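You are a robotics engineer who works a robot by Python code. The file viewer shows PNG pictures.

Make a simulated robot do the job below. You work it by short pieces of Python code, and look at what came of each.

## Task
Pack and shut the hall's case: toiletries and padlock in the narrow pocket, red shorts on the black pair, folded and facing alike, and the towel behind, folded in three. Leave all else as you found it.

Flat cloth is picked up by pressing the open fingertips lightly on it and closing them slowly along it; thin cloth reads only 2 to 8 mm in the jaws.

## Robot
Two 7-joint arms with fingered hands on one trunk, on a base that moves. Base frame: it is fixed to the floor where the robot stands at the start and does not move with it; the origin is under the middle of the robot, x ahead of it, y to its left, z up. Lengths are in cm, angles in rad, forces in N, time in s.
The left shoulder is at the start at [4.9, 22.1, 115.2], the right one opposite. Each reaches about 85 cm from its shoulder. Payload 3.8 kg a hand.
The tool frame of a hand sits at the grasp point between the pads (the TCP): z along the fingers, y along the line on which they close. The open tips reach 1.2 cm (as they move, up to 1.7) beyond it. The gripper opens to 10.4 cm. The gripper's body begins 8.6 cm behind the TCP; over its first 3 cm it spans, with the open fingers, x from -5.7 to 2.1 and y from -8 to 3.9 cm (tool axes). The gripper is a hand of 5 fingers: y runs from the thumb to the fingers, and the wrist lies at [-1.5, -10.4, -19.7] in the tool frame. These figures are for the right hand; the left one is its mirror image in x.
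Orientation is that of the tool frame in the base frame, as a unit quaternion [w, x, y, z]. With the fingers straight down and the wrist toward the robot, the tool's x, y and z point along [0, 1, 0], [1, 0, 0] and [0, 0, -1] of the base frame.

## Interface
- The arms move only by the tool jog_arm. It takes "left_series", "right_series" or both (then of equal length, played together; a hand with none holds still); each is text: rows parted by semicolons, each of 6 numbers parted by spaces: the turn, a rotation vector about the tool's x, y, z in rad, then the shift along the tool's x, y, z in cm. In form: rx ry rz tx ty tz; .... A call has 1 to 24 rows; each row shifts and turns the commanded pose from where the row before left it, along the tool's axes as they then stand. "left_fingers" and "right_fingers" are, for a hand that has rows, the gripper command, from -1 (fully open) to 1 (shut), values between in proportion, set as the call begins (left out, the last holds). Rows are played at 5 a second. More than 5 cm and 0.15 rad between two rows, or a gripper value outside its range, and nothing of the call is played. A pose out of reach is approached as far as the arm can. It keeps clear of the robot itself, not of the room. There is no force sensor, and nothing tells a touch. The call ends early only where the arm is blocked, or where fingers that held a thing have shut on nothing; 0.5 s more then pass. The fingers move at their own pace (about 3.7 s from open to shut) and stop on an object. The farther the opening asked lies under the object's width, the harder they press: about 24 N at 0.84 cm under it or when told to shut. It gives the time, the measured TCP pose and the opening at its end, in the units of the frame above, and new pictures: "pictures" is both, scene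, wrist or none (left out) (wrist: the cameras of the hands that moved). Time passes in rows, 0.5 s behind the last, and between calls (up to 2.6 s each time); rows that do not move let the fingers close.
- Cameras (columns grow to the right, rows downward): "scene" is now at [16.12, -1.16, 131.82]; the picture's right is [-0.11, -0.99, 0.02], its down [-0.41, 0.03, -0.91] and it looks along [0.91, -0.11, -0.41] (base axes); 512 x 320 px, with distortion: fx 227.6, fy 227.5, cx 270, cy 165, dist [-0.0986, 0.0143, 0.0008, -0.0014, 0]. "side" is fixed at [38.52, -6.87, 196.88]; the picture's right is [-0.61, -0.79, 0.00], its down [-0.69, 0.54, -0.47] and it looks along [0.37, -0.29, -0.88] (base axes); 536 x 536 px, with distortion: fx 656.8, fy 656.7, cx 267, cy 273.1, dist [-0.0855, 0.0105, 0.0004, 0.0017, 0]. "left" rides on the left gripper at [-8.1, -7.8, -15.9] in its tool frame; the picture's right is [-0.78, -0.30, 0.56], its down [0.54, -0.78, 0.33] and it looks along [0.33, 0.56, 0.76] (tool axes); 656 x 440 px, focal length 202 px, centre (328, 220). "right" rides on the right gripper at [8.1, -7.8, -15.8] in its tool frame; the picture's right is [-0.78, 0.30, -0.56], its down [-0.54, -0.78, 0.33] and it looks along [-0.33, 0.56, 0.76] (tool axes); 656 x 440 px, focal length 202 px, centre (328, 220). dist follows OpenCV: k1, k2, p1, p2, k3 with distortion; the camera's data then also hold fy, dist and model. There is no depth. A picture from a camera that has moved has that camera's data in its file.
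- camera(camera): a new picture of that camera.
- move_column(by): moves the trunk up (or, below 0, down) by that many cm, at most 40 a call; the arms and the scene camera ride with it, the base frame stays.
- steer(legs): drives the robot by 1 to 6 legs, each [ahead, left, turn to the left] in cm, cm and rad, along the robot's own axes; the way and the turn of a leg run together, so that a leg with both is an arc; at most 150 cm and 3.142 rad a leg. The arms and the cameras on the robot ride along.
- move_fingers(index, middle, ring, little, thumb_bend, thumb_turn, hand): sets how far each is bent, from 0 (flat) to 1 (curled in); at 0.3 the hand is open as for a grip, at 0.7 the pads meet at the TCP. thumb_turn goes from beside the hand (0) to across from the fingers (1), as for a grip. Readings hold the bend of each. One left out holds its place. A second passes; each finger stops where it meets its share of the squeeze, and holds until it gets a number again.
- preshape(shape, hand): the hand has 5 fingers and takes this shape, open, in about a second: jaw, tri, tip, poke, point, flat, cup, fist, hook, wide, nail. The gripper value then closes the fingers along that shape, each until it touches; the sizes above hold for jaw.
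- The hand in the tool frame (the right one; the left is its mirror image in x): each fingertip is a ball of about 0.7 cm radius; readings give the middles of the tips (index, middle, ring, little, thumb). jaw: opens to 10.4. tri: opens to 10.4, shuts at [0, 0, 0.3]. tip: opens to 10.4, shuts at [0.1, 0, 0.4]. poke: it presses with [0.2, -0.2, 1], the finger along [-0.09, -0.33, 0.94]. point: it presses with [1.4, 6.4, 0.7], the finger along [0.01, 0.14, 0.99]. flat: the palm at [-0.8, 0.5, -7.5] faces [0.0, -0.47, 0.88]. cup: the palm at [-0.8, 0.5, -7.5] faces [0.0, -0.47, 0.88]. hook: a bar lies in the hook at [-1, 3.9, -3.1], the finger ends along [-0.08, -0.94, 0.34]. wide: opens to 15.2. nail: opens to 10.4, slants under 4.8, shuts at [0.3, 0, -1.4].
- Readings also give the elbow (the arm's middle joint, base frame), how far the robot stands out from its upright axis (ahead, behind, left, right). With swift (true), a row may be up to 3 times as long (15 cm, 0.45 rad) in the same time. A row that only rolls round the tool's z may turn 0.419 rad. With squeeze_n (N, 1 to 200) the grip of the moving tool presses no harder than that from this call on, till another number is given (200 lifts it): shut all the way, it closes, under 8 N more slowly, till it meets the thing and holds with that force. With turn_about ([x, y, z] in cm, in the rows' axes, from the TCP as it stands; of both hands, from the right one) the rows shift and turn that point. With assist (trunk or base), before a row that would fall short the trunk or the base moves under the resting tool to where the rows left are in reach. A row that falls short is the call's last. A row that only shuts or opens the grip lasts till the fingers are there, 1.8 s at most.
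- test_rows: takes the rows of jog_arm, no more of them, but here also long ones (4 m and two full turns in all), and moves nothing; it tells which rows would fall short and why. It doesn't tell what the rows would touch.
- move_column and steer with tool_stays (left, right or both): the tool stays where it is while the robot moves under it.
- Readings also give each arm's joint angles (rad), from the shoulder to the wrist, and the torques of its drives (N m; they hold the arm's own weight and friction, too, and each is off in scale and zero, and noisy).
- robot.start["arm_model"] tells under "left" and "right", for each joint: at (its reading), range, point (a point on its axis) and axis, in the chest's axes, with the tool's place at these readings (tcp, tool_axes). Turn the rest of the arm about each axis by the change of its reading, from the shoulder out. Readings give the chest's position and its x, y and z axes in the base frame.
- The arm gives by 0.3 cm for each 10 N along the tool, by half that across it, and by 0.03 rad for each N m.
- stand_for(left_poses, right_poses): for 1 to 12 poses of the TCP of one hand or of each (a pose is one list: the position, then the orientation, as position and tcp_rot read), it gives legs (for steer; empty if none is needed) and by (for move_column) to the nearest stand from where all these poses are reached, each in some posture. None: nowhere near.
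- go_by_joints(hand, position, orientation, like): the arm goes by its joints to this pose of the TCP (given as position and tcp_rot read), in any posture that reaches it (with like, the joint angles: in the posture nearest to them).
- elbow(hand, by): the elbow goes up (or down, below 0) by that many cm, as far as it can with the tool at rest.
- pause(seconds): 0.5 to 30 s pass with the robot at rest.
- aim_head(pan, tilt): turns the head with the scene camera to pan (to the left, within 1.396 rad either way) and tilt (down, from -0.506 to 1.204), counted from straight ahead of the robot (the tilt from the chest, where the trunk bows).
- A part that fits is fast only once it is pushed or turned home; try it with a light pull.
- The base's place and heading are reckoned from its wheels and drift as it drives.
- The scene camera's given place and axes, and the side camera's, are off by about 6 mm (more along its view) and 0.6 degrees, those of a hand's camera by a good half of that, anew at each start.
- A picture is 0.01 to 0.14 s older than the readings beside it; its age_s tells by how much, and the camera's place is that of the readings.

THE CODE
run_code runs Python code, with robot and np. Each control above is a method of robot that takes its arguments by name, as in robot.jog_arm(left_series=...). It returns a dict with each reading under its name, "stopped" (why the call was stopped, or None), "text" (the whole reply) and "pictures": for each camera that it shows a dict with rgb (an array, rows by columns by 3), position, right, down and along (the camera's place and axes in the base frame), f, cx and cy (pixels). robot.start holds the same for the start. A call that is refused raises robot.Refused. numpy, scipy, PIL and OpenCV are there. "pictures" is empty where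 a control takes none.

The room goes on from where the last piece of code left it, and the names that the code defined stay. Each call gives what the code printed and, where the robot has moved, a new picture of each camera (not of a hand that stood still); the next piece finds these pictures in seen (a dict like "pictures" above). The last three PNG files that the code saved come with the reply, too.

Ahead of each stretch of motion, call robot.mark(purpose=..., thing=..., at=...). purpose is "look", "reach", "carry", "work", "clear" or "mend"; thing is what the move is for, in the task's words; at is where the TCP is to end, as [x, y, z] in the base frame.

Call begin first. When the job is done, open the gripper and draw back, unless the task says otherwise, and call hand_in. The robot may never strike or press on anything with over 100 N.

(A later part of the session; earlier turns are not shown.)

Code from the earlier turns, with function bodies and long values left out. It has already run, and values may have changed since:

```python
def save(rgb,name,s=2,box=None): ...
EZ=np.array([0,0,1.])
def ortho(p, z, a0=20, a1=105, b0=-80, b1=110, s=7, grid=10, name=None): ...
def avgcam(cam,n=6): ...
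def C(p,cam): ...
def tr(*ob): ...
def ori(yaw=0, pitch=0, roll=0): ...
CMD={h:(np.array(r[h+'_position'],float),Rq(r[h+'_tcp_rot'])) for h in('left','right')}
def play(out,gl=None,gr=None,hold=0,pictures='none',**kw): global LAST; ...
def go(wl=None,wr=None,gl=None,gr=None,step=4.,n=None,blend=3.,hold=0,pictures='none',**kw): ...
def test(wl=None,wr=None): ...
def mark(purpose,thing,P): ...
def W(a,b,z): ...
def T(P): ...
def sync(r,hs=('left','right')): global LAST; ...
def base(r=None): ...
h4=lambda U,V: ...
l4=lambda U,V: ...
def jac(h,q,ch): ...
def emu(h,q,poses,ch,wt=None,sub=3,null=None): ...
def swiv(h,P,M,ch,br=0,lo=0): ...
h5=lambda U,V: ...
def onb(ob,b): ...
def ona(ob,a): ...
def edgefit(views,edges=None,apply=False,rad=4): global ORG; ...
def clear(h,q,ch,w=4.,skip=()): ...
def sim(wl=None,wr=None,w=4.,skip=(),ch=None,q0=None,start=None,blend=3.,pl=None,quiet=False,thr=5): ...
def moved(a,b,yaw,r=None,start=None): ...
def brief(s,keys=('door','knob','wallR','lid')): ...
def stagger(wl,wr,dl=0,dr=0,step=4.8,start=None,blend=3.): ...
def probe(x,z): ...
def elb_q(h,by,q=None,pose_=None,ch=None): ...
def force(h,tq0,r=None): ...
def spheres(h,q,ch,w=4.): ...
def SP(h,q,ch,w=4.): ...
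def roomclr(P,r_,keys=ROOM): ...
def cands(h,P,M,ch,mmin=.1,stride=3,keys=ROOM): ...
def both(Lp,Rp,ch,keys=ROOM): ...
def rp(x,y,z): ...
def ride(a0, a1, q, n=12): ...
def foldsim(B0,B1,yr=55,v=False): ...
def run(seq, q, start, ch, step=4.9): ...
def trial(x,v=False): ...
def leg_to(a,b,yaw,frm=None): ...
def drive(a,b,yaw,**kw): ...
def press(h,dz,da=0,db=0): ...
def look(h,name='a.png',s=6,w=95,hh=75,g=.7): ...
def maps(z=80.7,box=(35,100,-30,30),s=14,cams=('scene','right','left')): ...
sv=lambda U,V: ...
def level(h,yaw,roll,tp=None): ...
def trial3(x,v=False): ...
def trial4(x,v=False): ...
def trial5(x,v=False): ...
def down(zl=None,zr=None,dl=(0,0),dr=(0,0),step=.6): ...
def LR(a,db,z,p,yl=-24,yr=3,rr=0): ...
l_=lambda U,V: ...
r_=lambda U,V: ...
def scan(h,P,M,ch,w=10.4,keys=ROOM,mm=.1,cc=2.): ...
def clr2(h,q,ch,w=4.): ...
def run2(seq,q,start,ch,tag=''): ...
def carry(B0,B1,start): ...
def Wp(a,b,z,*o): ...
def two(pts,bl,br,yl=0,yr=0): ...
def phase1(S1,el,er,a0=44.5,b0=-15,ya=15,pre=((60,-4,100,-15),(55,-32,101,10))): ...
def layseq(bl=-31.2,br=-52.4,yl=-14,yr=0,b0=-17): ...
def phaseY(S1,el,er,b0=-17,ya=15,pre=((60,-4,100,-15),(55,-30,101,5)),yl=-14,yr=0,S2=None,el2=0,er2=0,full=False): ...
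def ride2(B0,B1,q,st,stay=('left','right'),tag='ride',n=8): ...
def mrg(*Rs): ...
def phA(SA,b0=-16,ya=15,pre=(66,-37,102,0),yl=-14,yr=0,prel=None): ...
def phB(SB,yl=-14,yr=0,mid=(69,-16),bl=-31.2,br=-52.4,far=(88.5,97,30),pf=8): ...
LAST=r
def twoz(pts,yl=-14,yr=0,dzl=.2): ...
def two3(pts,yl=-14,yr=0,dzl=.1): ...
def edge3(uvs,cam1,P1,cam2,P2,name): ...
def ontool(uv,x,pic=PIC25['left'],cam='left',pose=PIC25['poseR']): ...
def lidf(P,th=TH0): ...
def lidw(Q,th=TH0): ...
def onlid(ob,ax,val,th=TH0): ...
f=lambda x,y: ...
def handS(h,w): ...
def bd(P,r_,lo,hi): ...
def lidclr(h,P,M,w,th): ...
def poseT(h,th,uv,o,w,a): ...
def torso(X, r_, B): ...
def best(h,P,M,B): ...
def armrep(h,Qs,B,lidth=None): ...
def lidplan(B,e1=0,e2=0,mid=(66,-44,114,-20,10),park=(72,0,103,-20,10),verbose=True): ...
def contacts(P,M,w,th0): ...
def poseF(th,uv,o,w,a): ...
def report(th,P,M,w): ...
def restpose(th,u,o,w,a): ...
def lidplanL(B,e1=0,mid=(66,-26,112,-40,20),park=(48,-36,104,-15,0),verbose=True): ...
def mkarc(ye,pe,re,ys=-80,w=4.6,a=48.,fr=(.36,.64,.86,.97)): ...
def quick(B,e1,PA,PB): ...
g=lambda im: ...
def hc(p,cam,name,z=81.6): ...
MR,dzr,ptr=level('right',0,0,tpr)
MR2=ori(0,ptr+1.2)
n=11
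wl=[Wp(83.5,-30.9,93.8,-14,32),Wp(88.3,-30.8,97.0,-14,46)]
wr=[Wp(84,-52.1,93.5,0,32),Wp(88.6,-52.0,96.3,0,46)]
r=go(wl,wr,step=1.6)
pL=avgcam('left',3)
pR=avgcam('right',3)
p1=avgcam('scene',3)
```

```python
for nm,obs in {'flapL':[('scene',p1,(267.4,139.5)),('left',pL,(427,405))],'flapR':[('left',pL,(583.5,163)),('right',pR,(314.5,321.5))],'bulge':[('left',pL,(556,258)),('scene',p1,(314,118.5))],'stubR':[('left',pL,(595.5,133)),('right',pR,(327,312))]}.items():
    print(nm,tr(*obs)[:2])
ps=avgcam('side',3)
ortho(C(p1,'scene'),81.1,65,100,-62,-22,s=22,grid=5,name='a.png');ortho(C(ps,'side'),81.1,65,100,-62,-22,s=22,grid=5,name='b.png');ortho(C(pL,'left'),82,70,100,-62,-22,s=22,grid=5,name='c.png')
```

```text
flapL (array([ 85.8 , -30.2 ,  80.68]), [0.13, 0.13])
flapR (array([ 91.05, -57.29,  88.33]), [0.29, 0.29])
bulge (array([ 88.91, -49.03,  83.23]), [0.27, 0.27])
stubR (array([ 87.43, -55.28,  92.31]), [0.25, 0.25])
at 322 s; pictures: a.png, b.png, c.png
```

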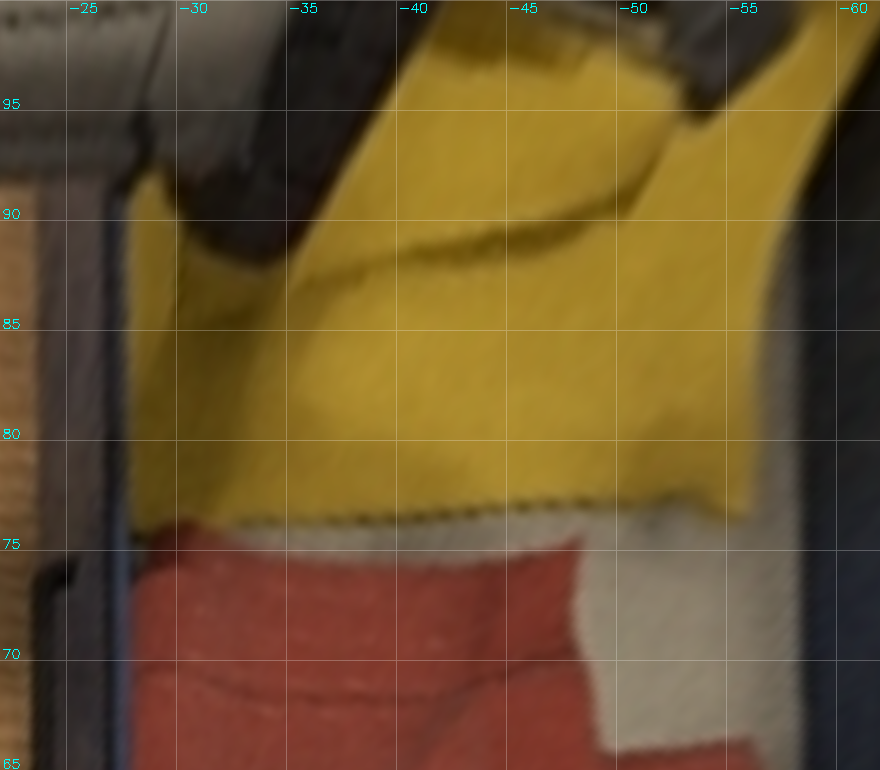

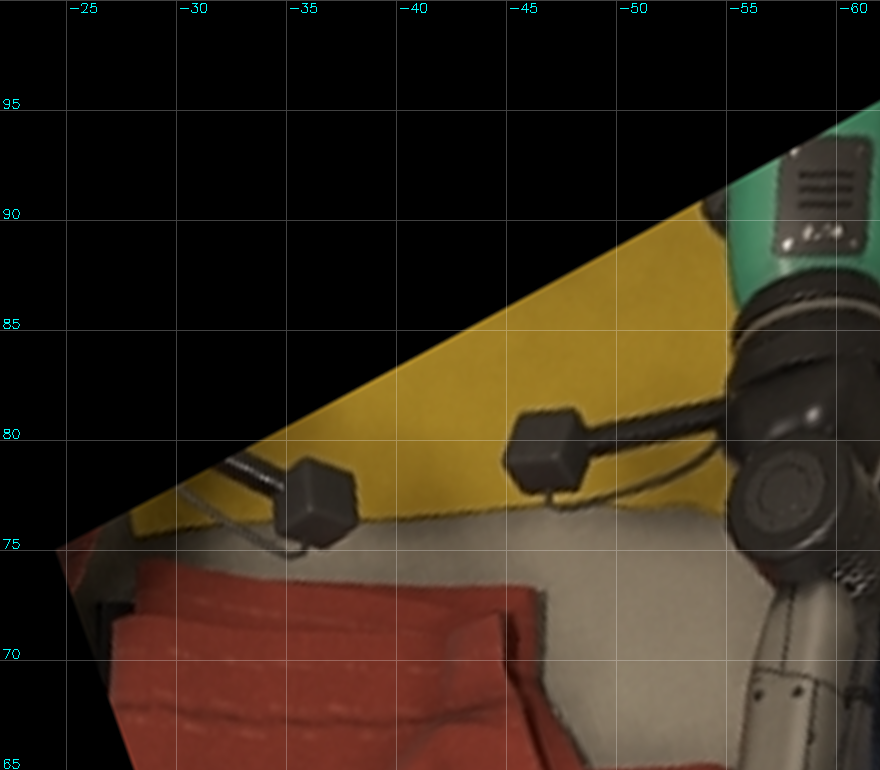

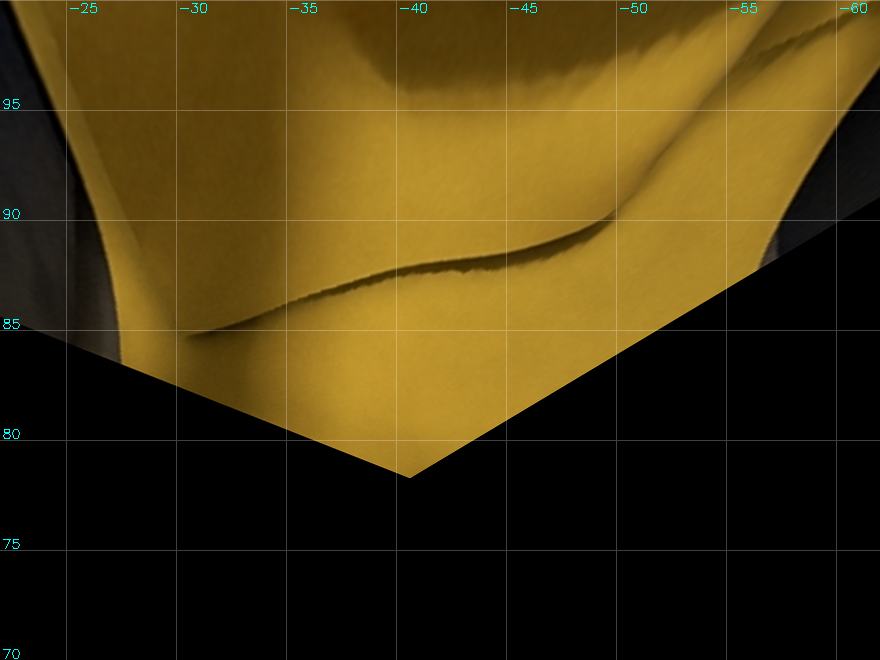

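```python
wl=[Wp(88.5,-30.7,99.0,-14,50)];wr=[Wp(88.6,-52.0,96.0,0,46)]
s_=sim(wl,wr,w=0,thr=2)
r=go(wl,wr,step=.8,hold=1)
pL=avgcam('left',3);pR=avgcam('right',3);p1=avgcam('scene',3);ps=avgcam('side',3)
save(g(pL['rgb']),'a.png',3.2,(290,70,656,440));ortho(C(p1,'scene'),81.1,65,100,-62,-22,s=22,grid=5,name='b.png');save(g(p1['rgb']),'c.png',7,(230,60,390,190))
```

```text
left n 2 margin 0.41 j2@0 end q [ 1.54  0.01 -1.7   0.95 -0.13 -0.97  1.78] elbow [ 53.61   5.05 110.31] {}
right n 2 margin 0.54 j4@1 end q [ 1.21  0.53 -0.87  0.79  1.93 -0.18 -0.97] elbow [ 35.11 -46.31 104.5 ] {'lid': (1.6, 'wr', 0)}
arm-arm (3.8, 'cam', 'cam', 0)
t 323.3 stopped None
  left tcp [ 88.51 -30.77  98.98] err [ 0.01 -0.07 -0.02] 0.002 w 0.53 elbow [ 53.55   5.04 110.19] q [ 1.54  0.01 -1.69  0.95 -0.14 -0.97  1.77] tq [14.29 -0.75  2.8   1.44 -1.22 -0.38  0.02]
  right tcp [ 88.54 -52.06  96.03] err [-0.06 -0.06  0.03] 0.007 w 0.0 elbow [ 35.09 -46.31 104.4 ] q [ 1.2   0.53 -0.86  0.79  1.93 -0.18 -0.98] tq [24.88  2.62  5.36  4.45  0.31  0.73 -0.13]
at 324 s; pictures: scene, left, side, a.png, b.png, c.png
```

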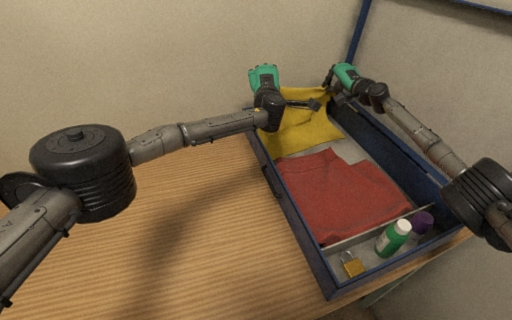

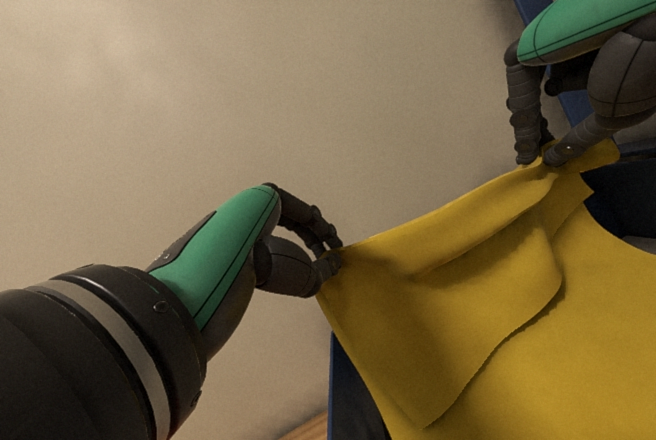

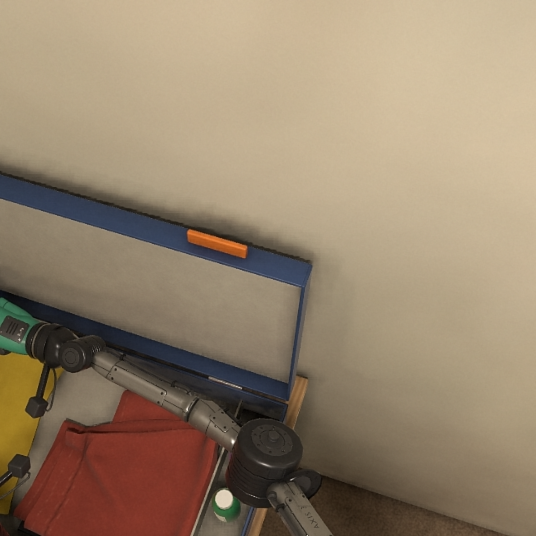

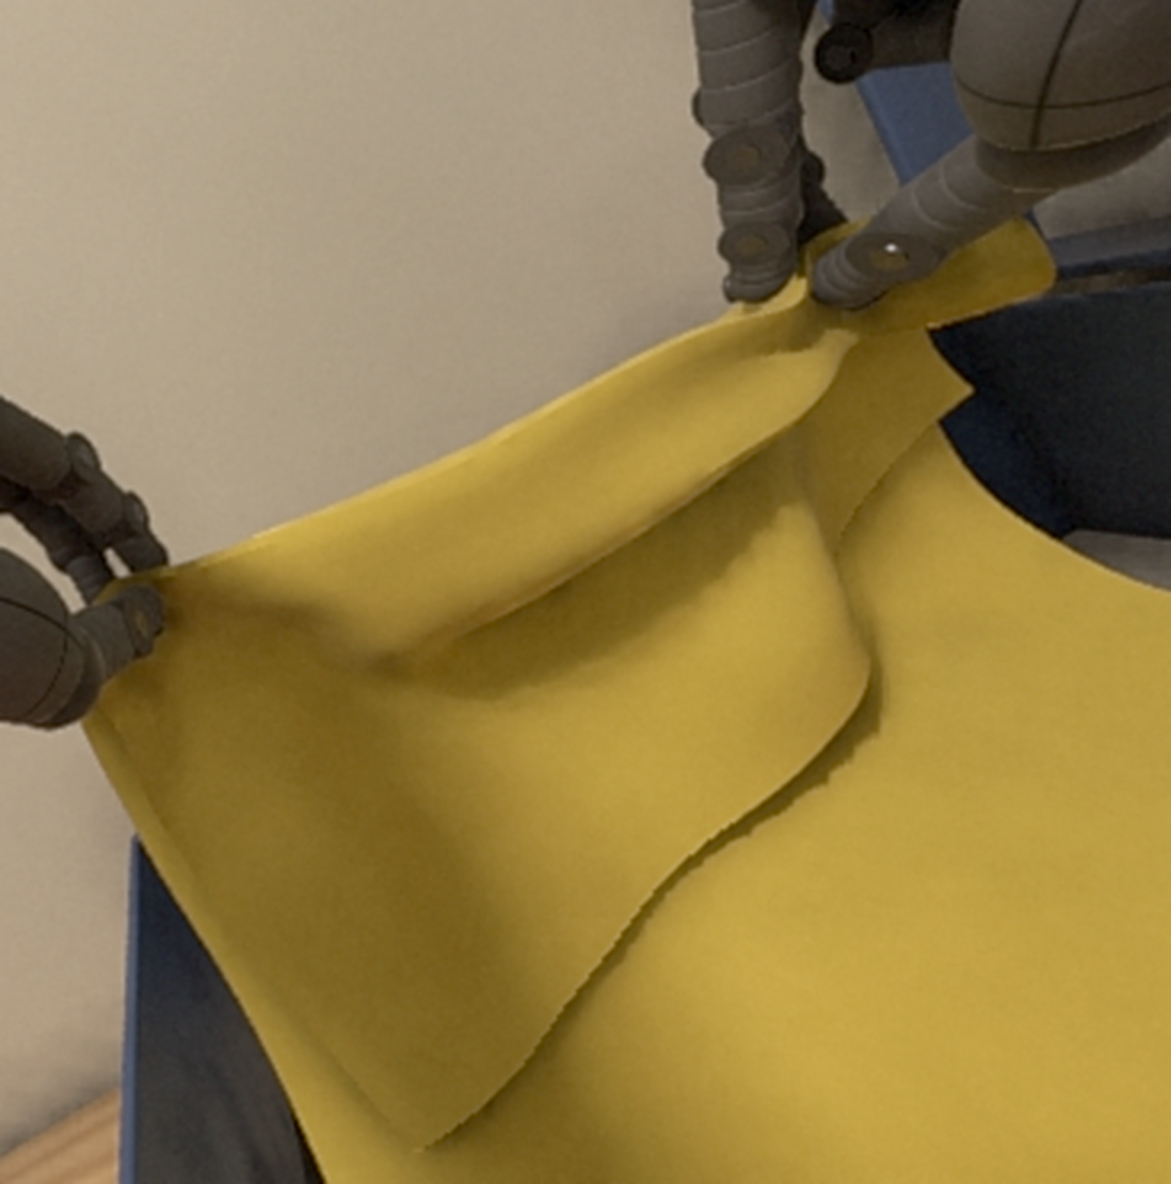

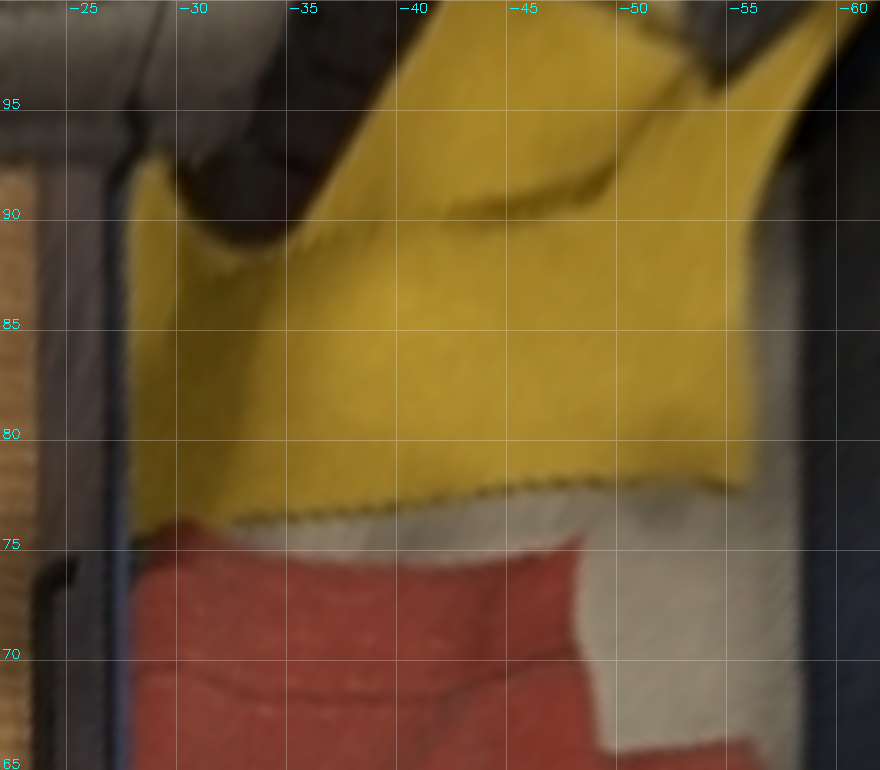

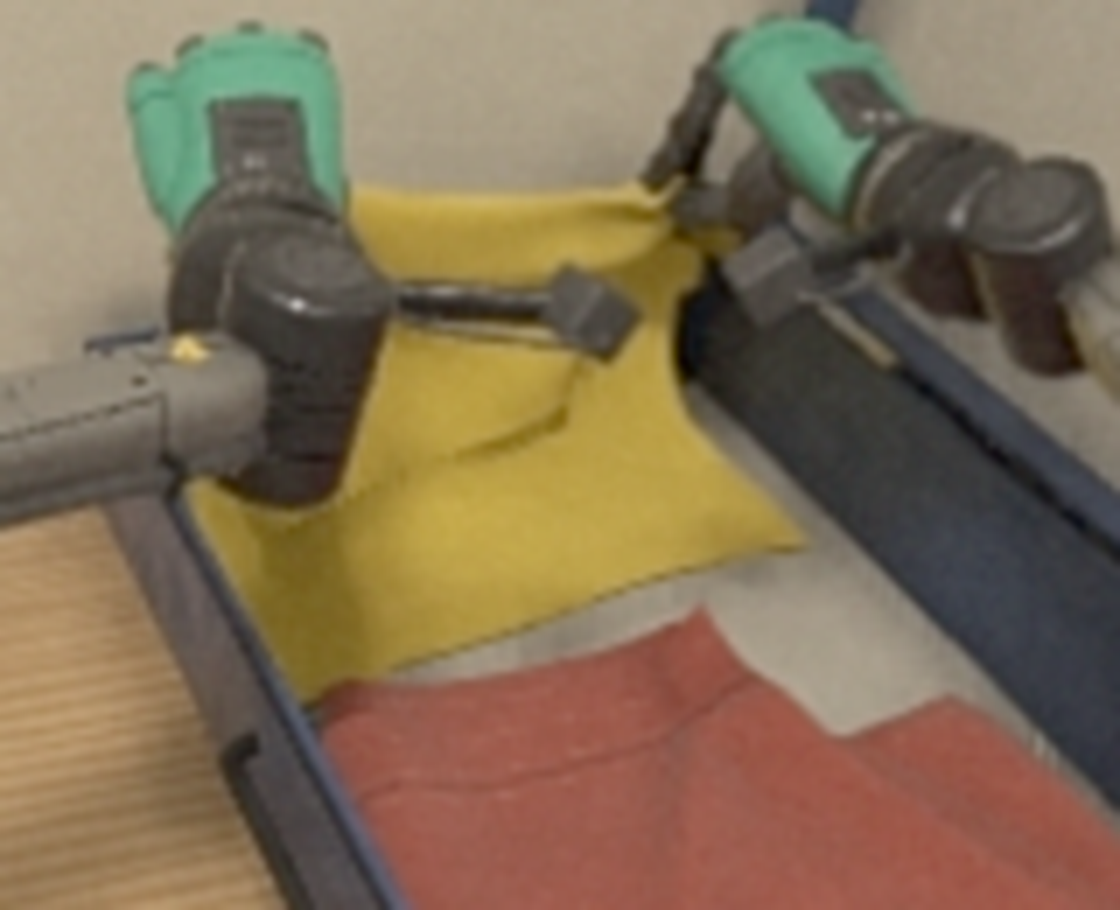

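```python
import inspect
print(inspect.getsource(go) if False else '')
for h in ('left','right'):
    print(h, CMD[h] if h in CMD else None)
print(base())
ps={c:avgcam(c,4) for c in ('scene','side','left','right')}
save(g(ps['left']['rgb']),'l.png',2)
save(g(ps['right']['rgb']),'r.png',2)
save(g(ps['side']['rgb']),'s.png',2)
```

```text
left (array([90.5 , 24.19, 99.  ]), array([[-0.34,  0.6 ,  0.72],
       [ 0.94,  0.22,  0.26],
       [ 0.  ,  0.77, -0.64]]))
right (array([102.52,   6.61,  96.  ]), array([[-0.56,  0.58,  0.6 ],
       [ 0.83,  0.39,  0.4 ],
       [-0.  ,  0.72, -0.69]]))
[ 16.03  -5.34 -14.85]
at 324 s; pictures: l.png, r.png, s.png
```

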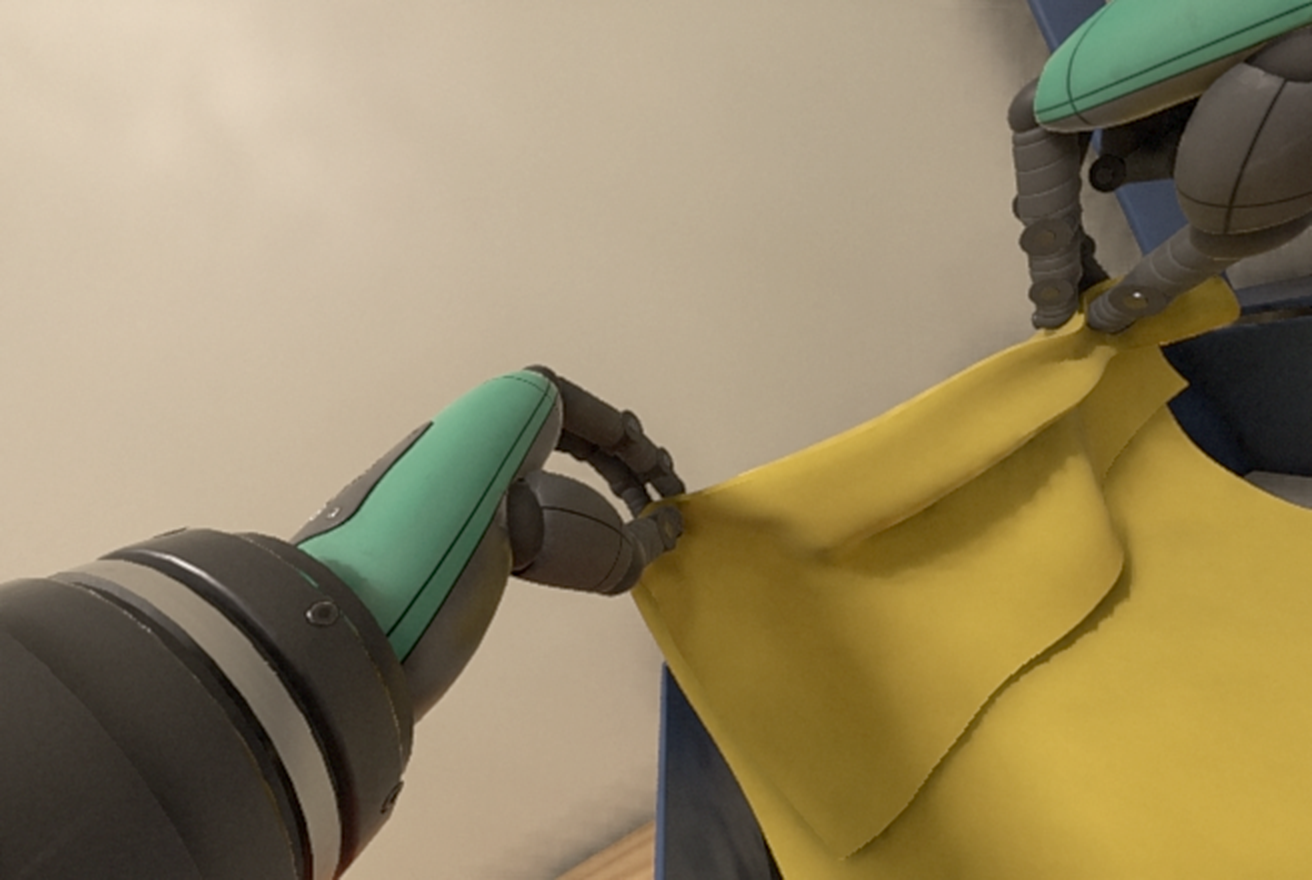

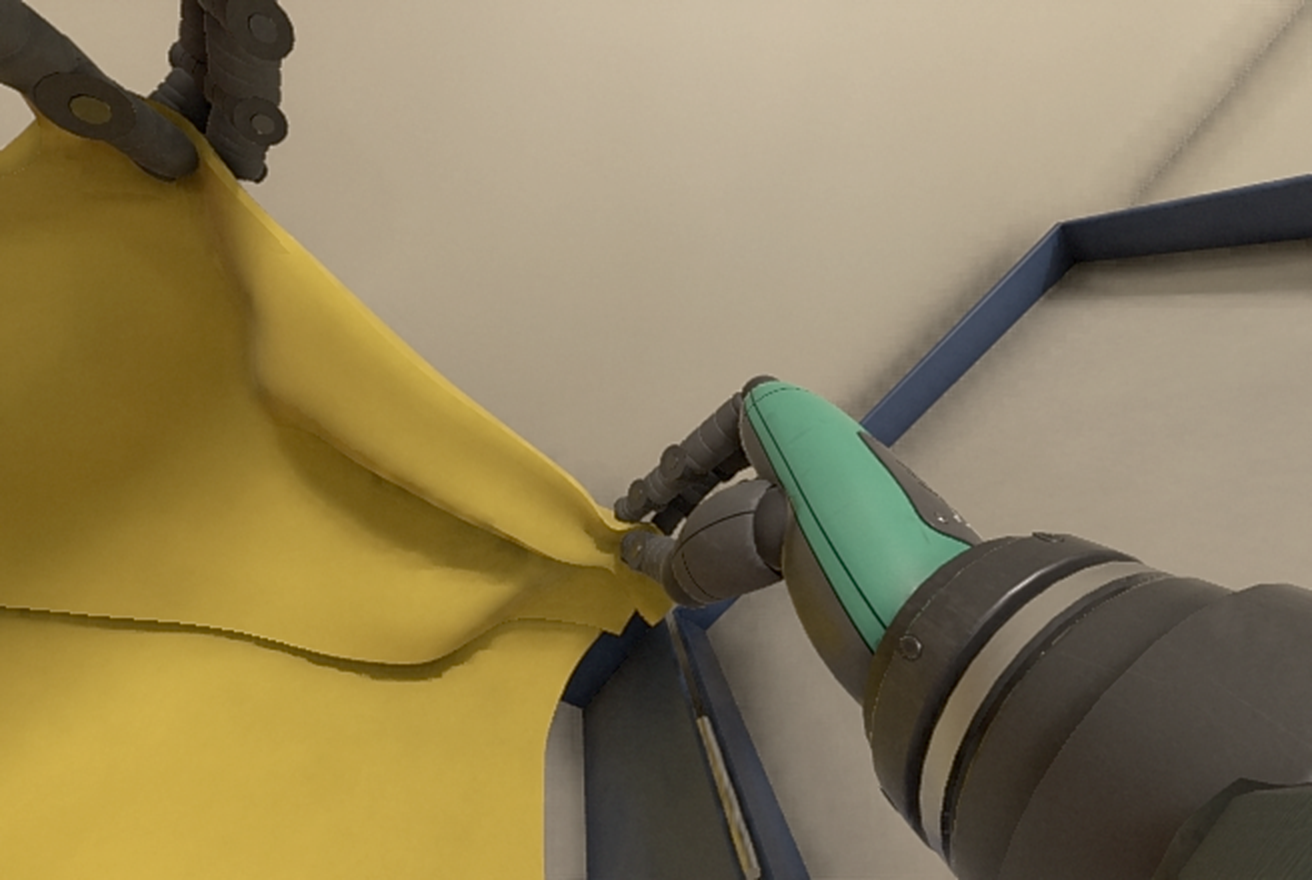

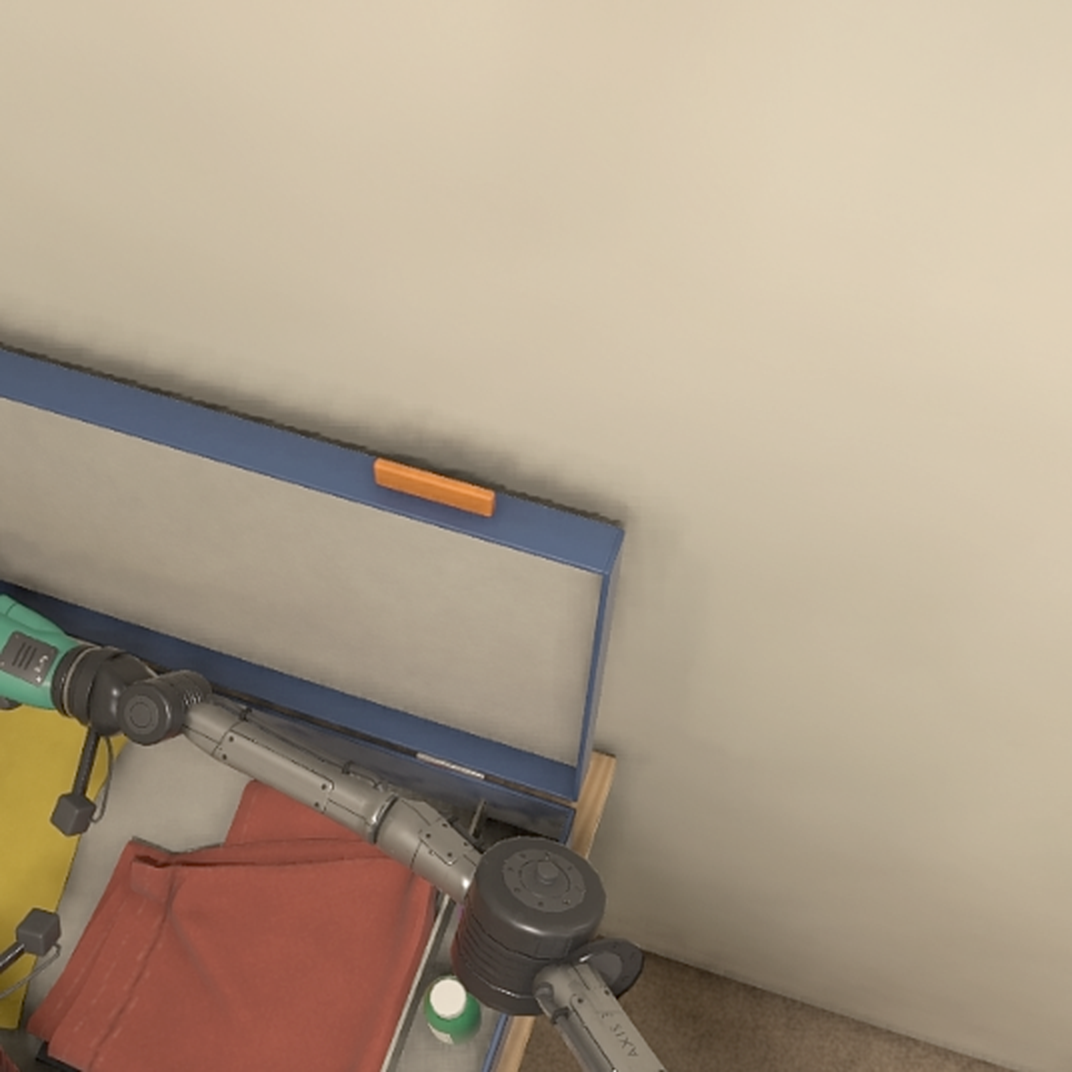

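```python
save(g(ps['scene']['rgb']),'sc.png',3)
print(LAST['text'])
```

```text
clock: 323.3
left_position: [90.54, 24.14, 98.98]
left_tcp_rot: [0.243, 0.519, 0.743, 0.347]
left_grip_width: 0.53
left_shape: tri
left_bend: [0.68, 0.7, 1.0, 1.0, 0.69, 1.0]
left_fingertips: [[-0.93, 0.96, 0.4], [0.93, 0.84, 0.27], [2.61, -0.48, -6.47], [3.79, -0.5, -7.02], [-0.17, -0.42, 0.11]]
left_joint angles: [1.538, 0.012, -1.689, 0.946, -0.141, -0.969, 1.773]
left_joint torques: [14.29, -0.75, 2.8, 1.44, -1.22, -0.38, 0.02]
left_elbow: [41.52, 34.2, 110.19]
right_position: [102.5, 6.53, 96.03]
right_tcp_rot: [0.185, 0.429, 0.814, 0.346]
right_grip_width: 0.0
right_shape: tri
right_bend: [0.71, 0.71, 1.0, 1.0, 0.65, 1.0]
right_fingertips: [[0.98, -0.19, 0.33], [-1.09, 0.06, 0.41], [-2.49, -0.42, -6.63], [-3.71, -0.61, -7.01], [-0.09, -1.55, 0.24]]
right_joint angles: [1.204, 0.525, -0.859, 0.787, 1.93, -0.183, -0.981]
right_joint torques: [24.88, 2.62, 5.36, 4.45, 0.31, 0.73, -0.13]
right_elbow: [55.02, -18.68, 104.4]
left joints allow a turn about the tool's z of: [1.745, -0.698]
right joints allow a turn about the tool's z of: [0.0, -0.349]
trunk travel left (down, up): [-23.1, 22.5]
robot x, y, heading: [16.27, 4.57, 0.336]
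stands out: [84.0, 35.0, 35.0, 42.0]
chest position: [17.08, 4.96, 115.9]
chest axes: [[0.9359, 0.326, -0.1336], [-0.3289, 0.9444, 0.0002], [0.1263, 0.0437, 0.991]]
head pan, tilt: [-0.101, 0.649]
at 324 s; pictures: sc.png
```

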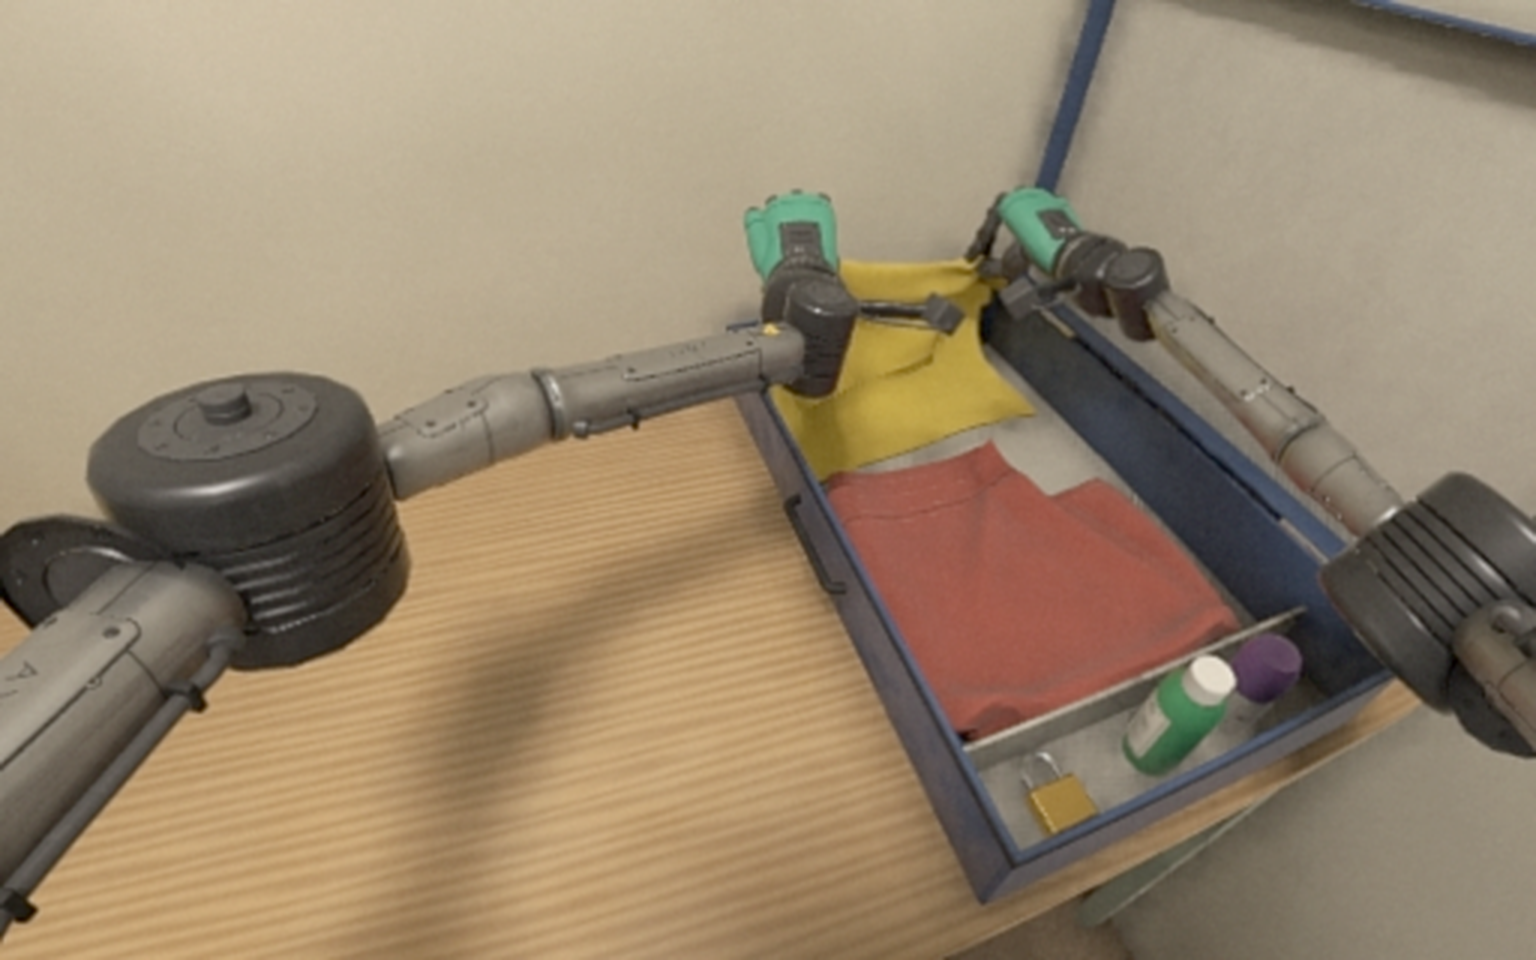

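```python
Lp=[(86.8,-31.1,96.3,38),(83.0,-31.2,93.0,26),(79.8,-31.1,89.2,16),(79.3,-31.0,86.0,12),(80.0,-31.0,83.5,12)]
Rp=[(88.0,-51.8,91.8,34),(85.3,-51.9,89.3,24),(82.2,-52.1,87.4,16),(80.6,-52.2,85.3,12),(80.2,-52.2,83.4,12)]
wl=[Wp(a,b,z,-14,p) for a,b,z,p in Lp]; wr=[Wp(a,b,z,0,p) for a,b,z,p in Rp]
for l,r_ in zip(Lp,Rp): print(np.linalg.norm(np.array(l[:3])-np.array(r_[:3])).round(2), np.hypot(l[0]-87.7,l[2]-81.3).round(1), np.hypot(r_[0]-89.5,r_[2]-81.3).round(1))
o=sim(wl,wr,w=0.5)
print(test(wl,wr))
```

```text
21.22 15.0 10.6
21.15 12.6 9.0
21.21 11.2 9.5
21.25 9.6 9.8
21.2 8.0 9.5
left n 11 margin 0.32 j2@10 end q [ 1.42 -0.08 -1.58  0.83  0.52 -0.98  1.27] elbow [ 51.79   2.66 107.16] {'table': (2.0, 'tip', 10), 'caseL': (0.8, 'curl', 10)}
right n 11 margin 0.46 j4@3 end q [ 1.44  0.65 -1.55  0.85  1.6  -0.47 -0.12] elbow [ 34.37 -48.94 108.8 ] {'table': (1.9, 'tip', 10), 'caseF': (4.0, 'tip', 3), 'caseR': (1.3, 'palm', 10), 'lid': (0.6, 'wr', 10)}
arm-arm (2.2, 'cam', 'cam', 10)
every row is in reach
left fingertips at the last pose, as now bent (base frame): [[84.9, 18.7, 83.2], [84.1, 20.4, 83.3], [81.1, 21.1, 89.7], [80.5, 22.0, 90.2], [83.4, 18.9, 83.2]]
right fingertips at the last pose, as now bent (base frame): [[95.0, 2.5, 83.1], [96.5, 0.9, 83.1], [95.6, -1.4, 89.8], [96.1, -2.5, 90.2], [94.6, 0.8, 82.8]]
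None
at 324 s; pictures: scene, side
```

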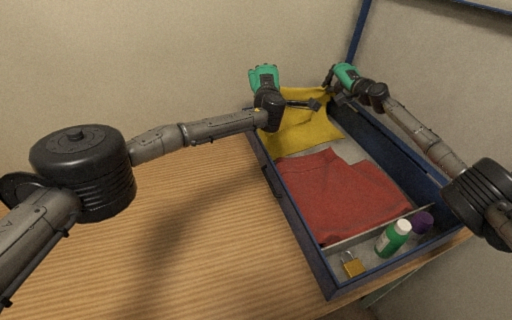

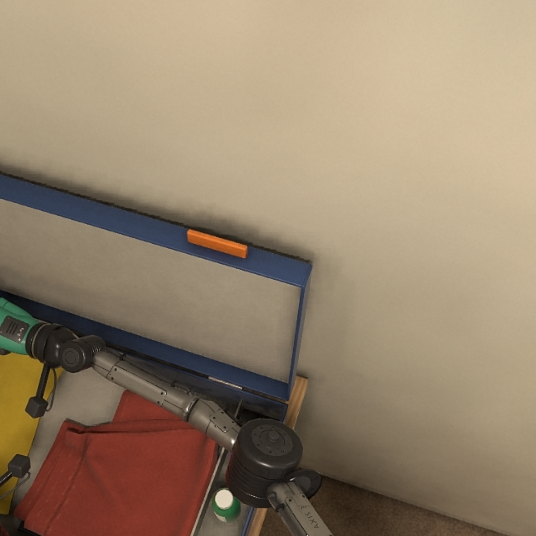

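```python
mark('mend','towel',wl[-1][0])
r=go(wl[:3],wr[:3],step=2.2)
print(r['stopped'],r['left_grip_width'],r['right_grip_width'])
ps={c:avgcam(c,4) for c in ('scene','left','right')}
save(g(ps['left']['rgb']),'l.png',2)
save(g(ps['right']['rgb']),'r.png',2)
save(g(ps['scene']['rgb']),'sc.png',5,(220,50,400,190))
```

```text
t 326.0 stopped None
  left tcp [ 79.7  -31.11  89.12] err [-0.1  -0.01 -0.08] 0.004 w 0.53 elbow [ 53.15   4.47 109.3 ] q [ 1.49 -0.01 -1.56  1.01  0.49 -1.09  1.32] tq [14.4  -1.85  3.51  2.71 -0.93  0.14  0.  ]
  right tcp [ 82.18 -52.17  87.41] err [-0.02 -0.07  0.01] 0.006 w 0.0 elbow [ 34.63 -48.93 109.9 ] q [ 1.48  0.65 -1.52  0.86  1.58 -0.45 -0.11] tq [24.69  1.19  6.33 -0.17  0.15  0.98 -0.14]
None 0.53 0.0
at 326 s; pictures: scene, right, left, side, l.png, r.png, sc.png
```

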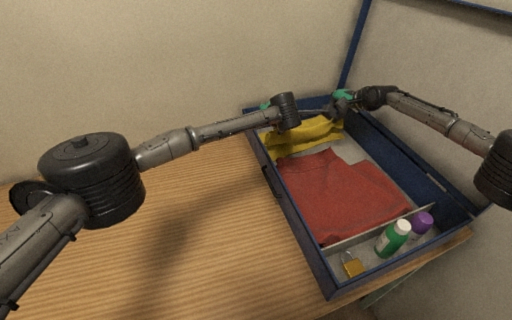

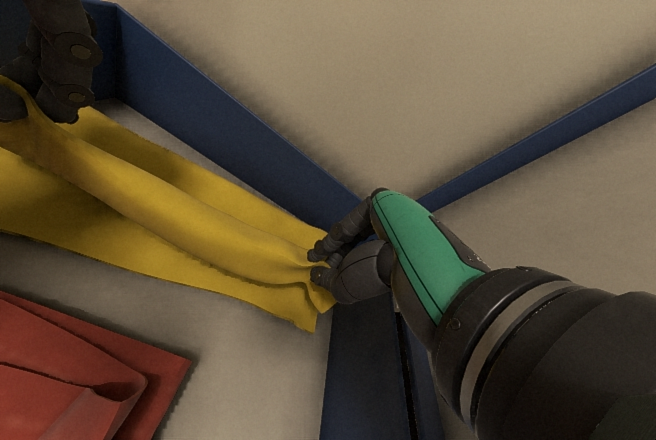

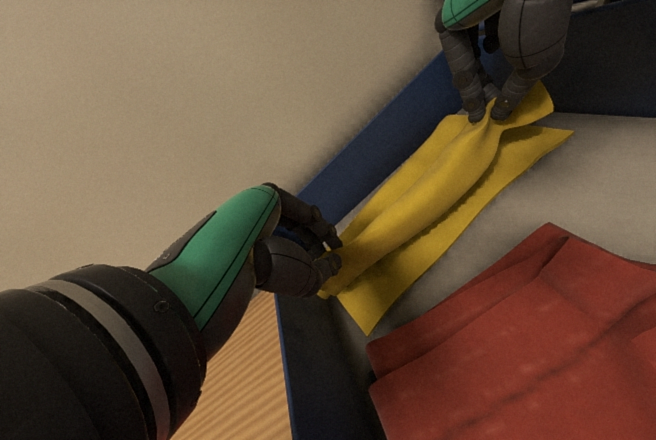

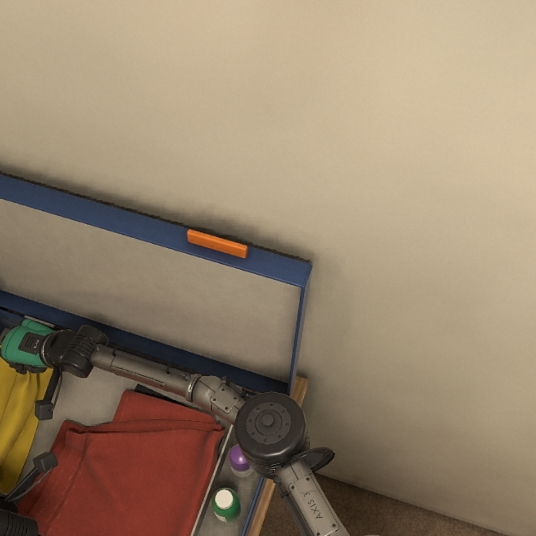

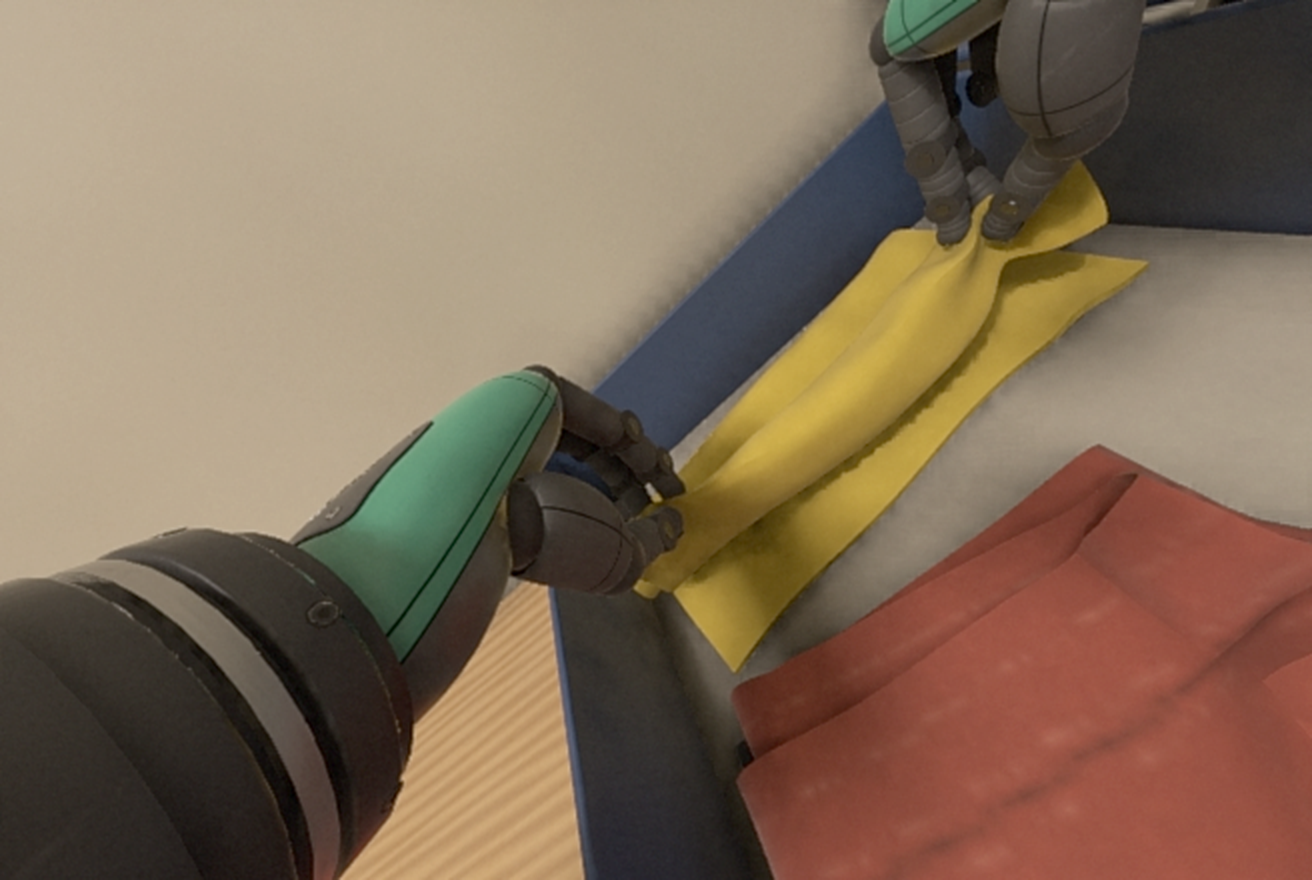

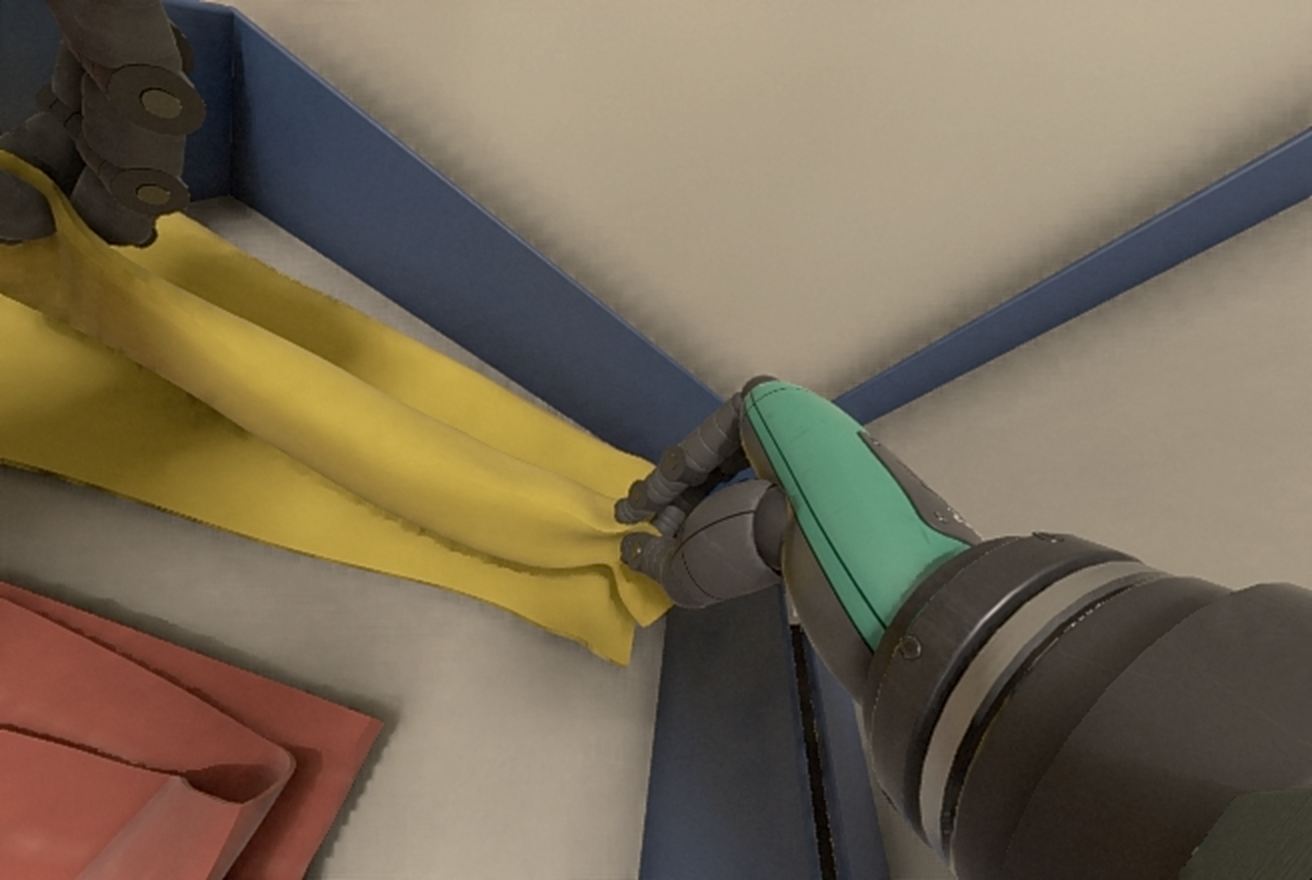

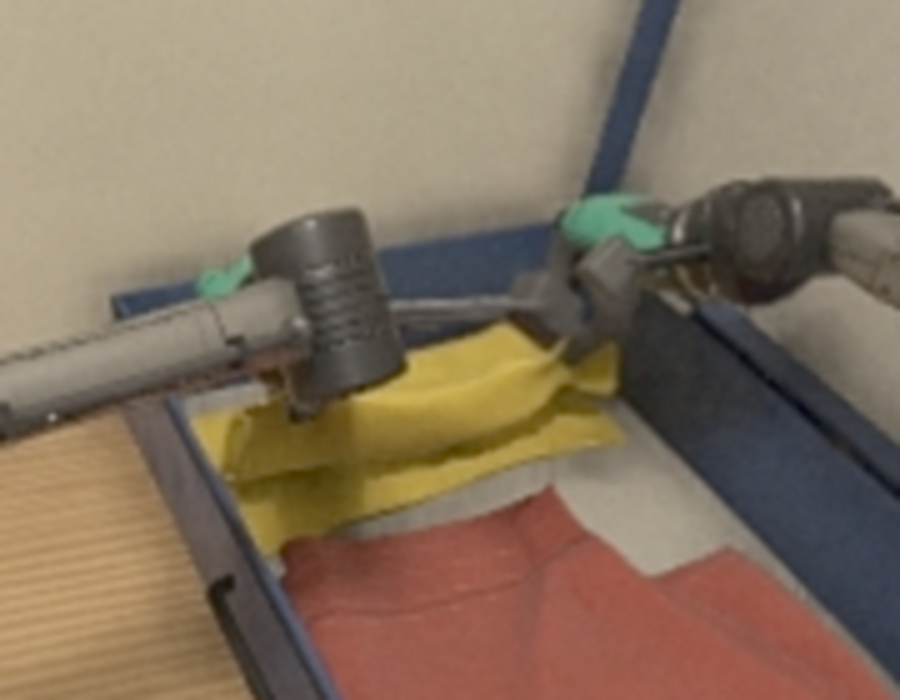

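```python
oL=ortho(C(ps['left'],'left'),81.3,68,96,-62,-22,s=24,grid=2,name='ol.png')
oR=ortho(C(ps['right'],'right'),81.3,68,96,-62,-22,s=24,grid=2,name='or.png')
```

```text
at 326 s; pictures: ol.png, or.png
```

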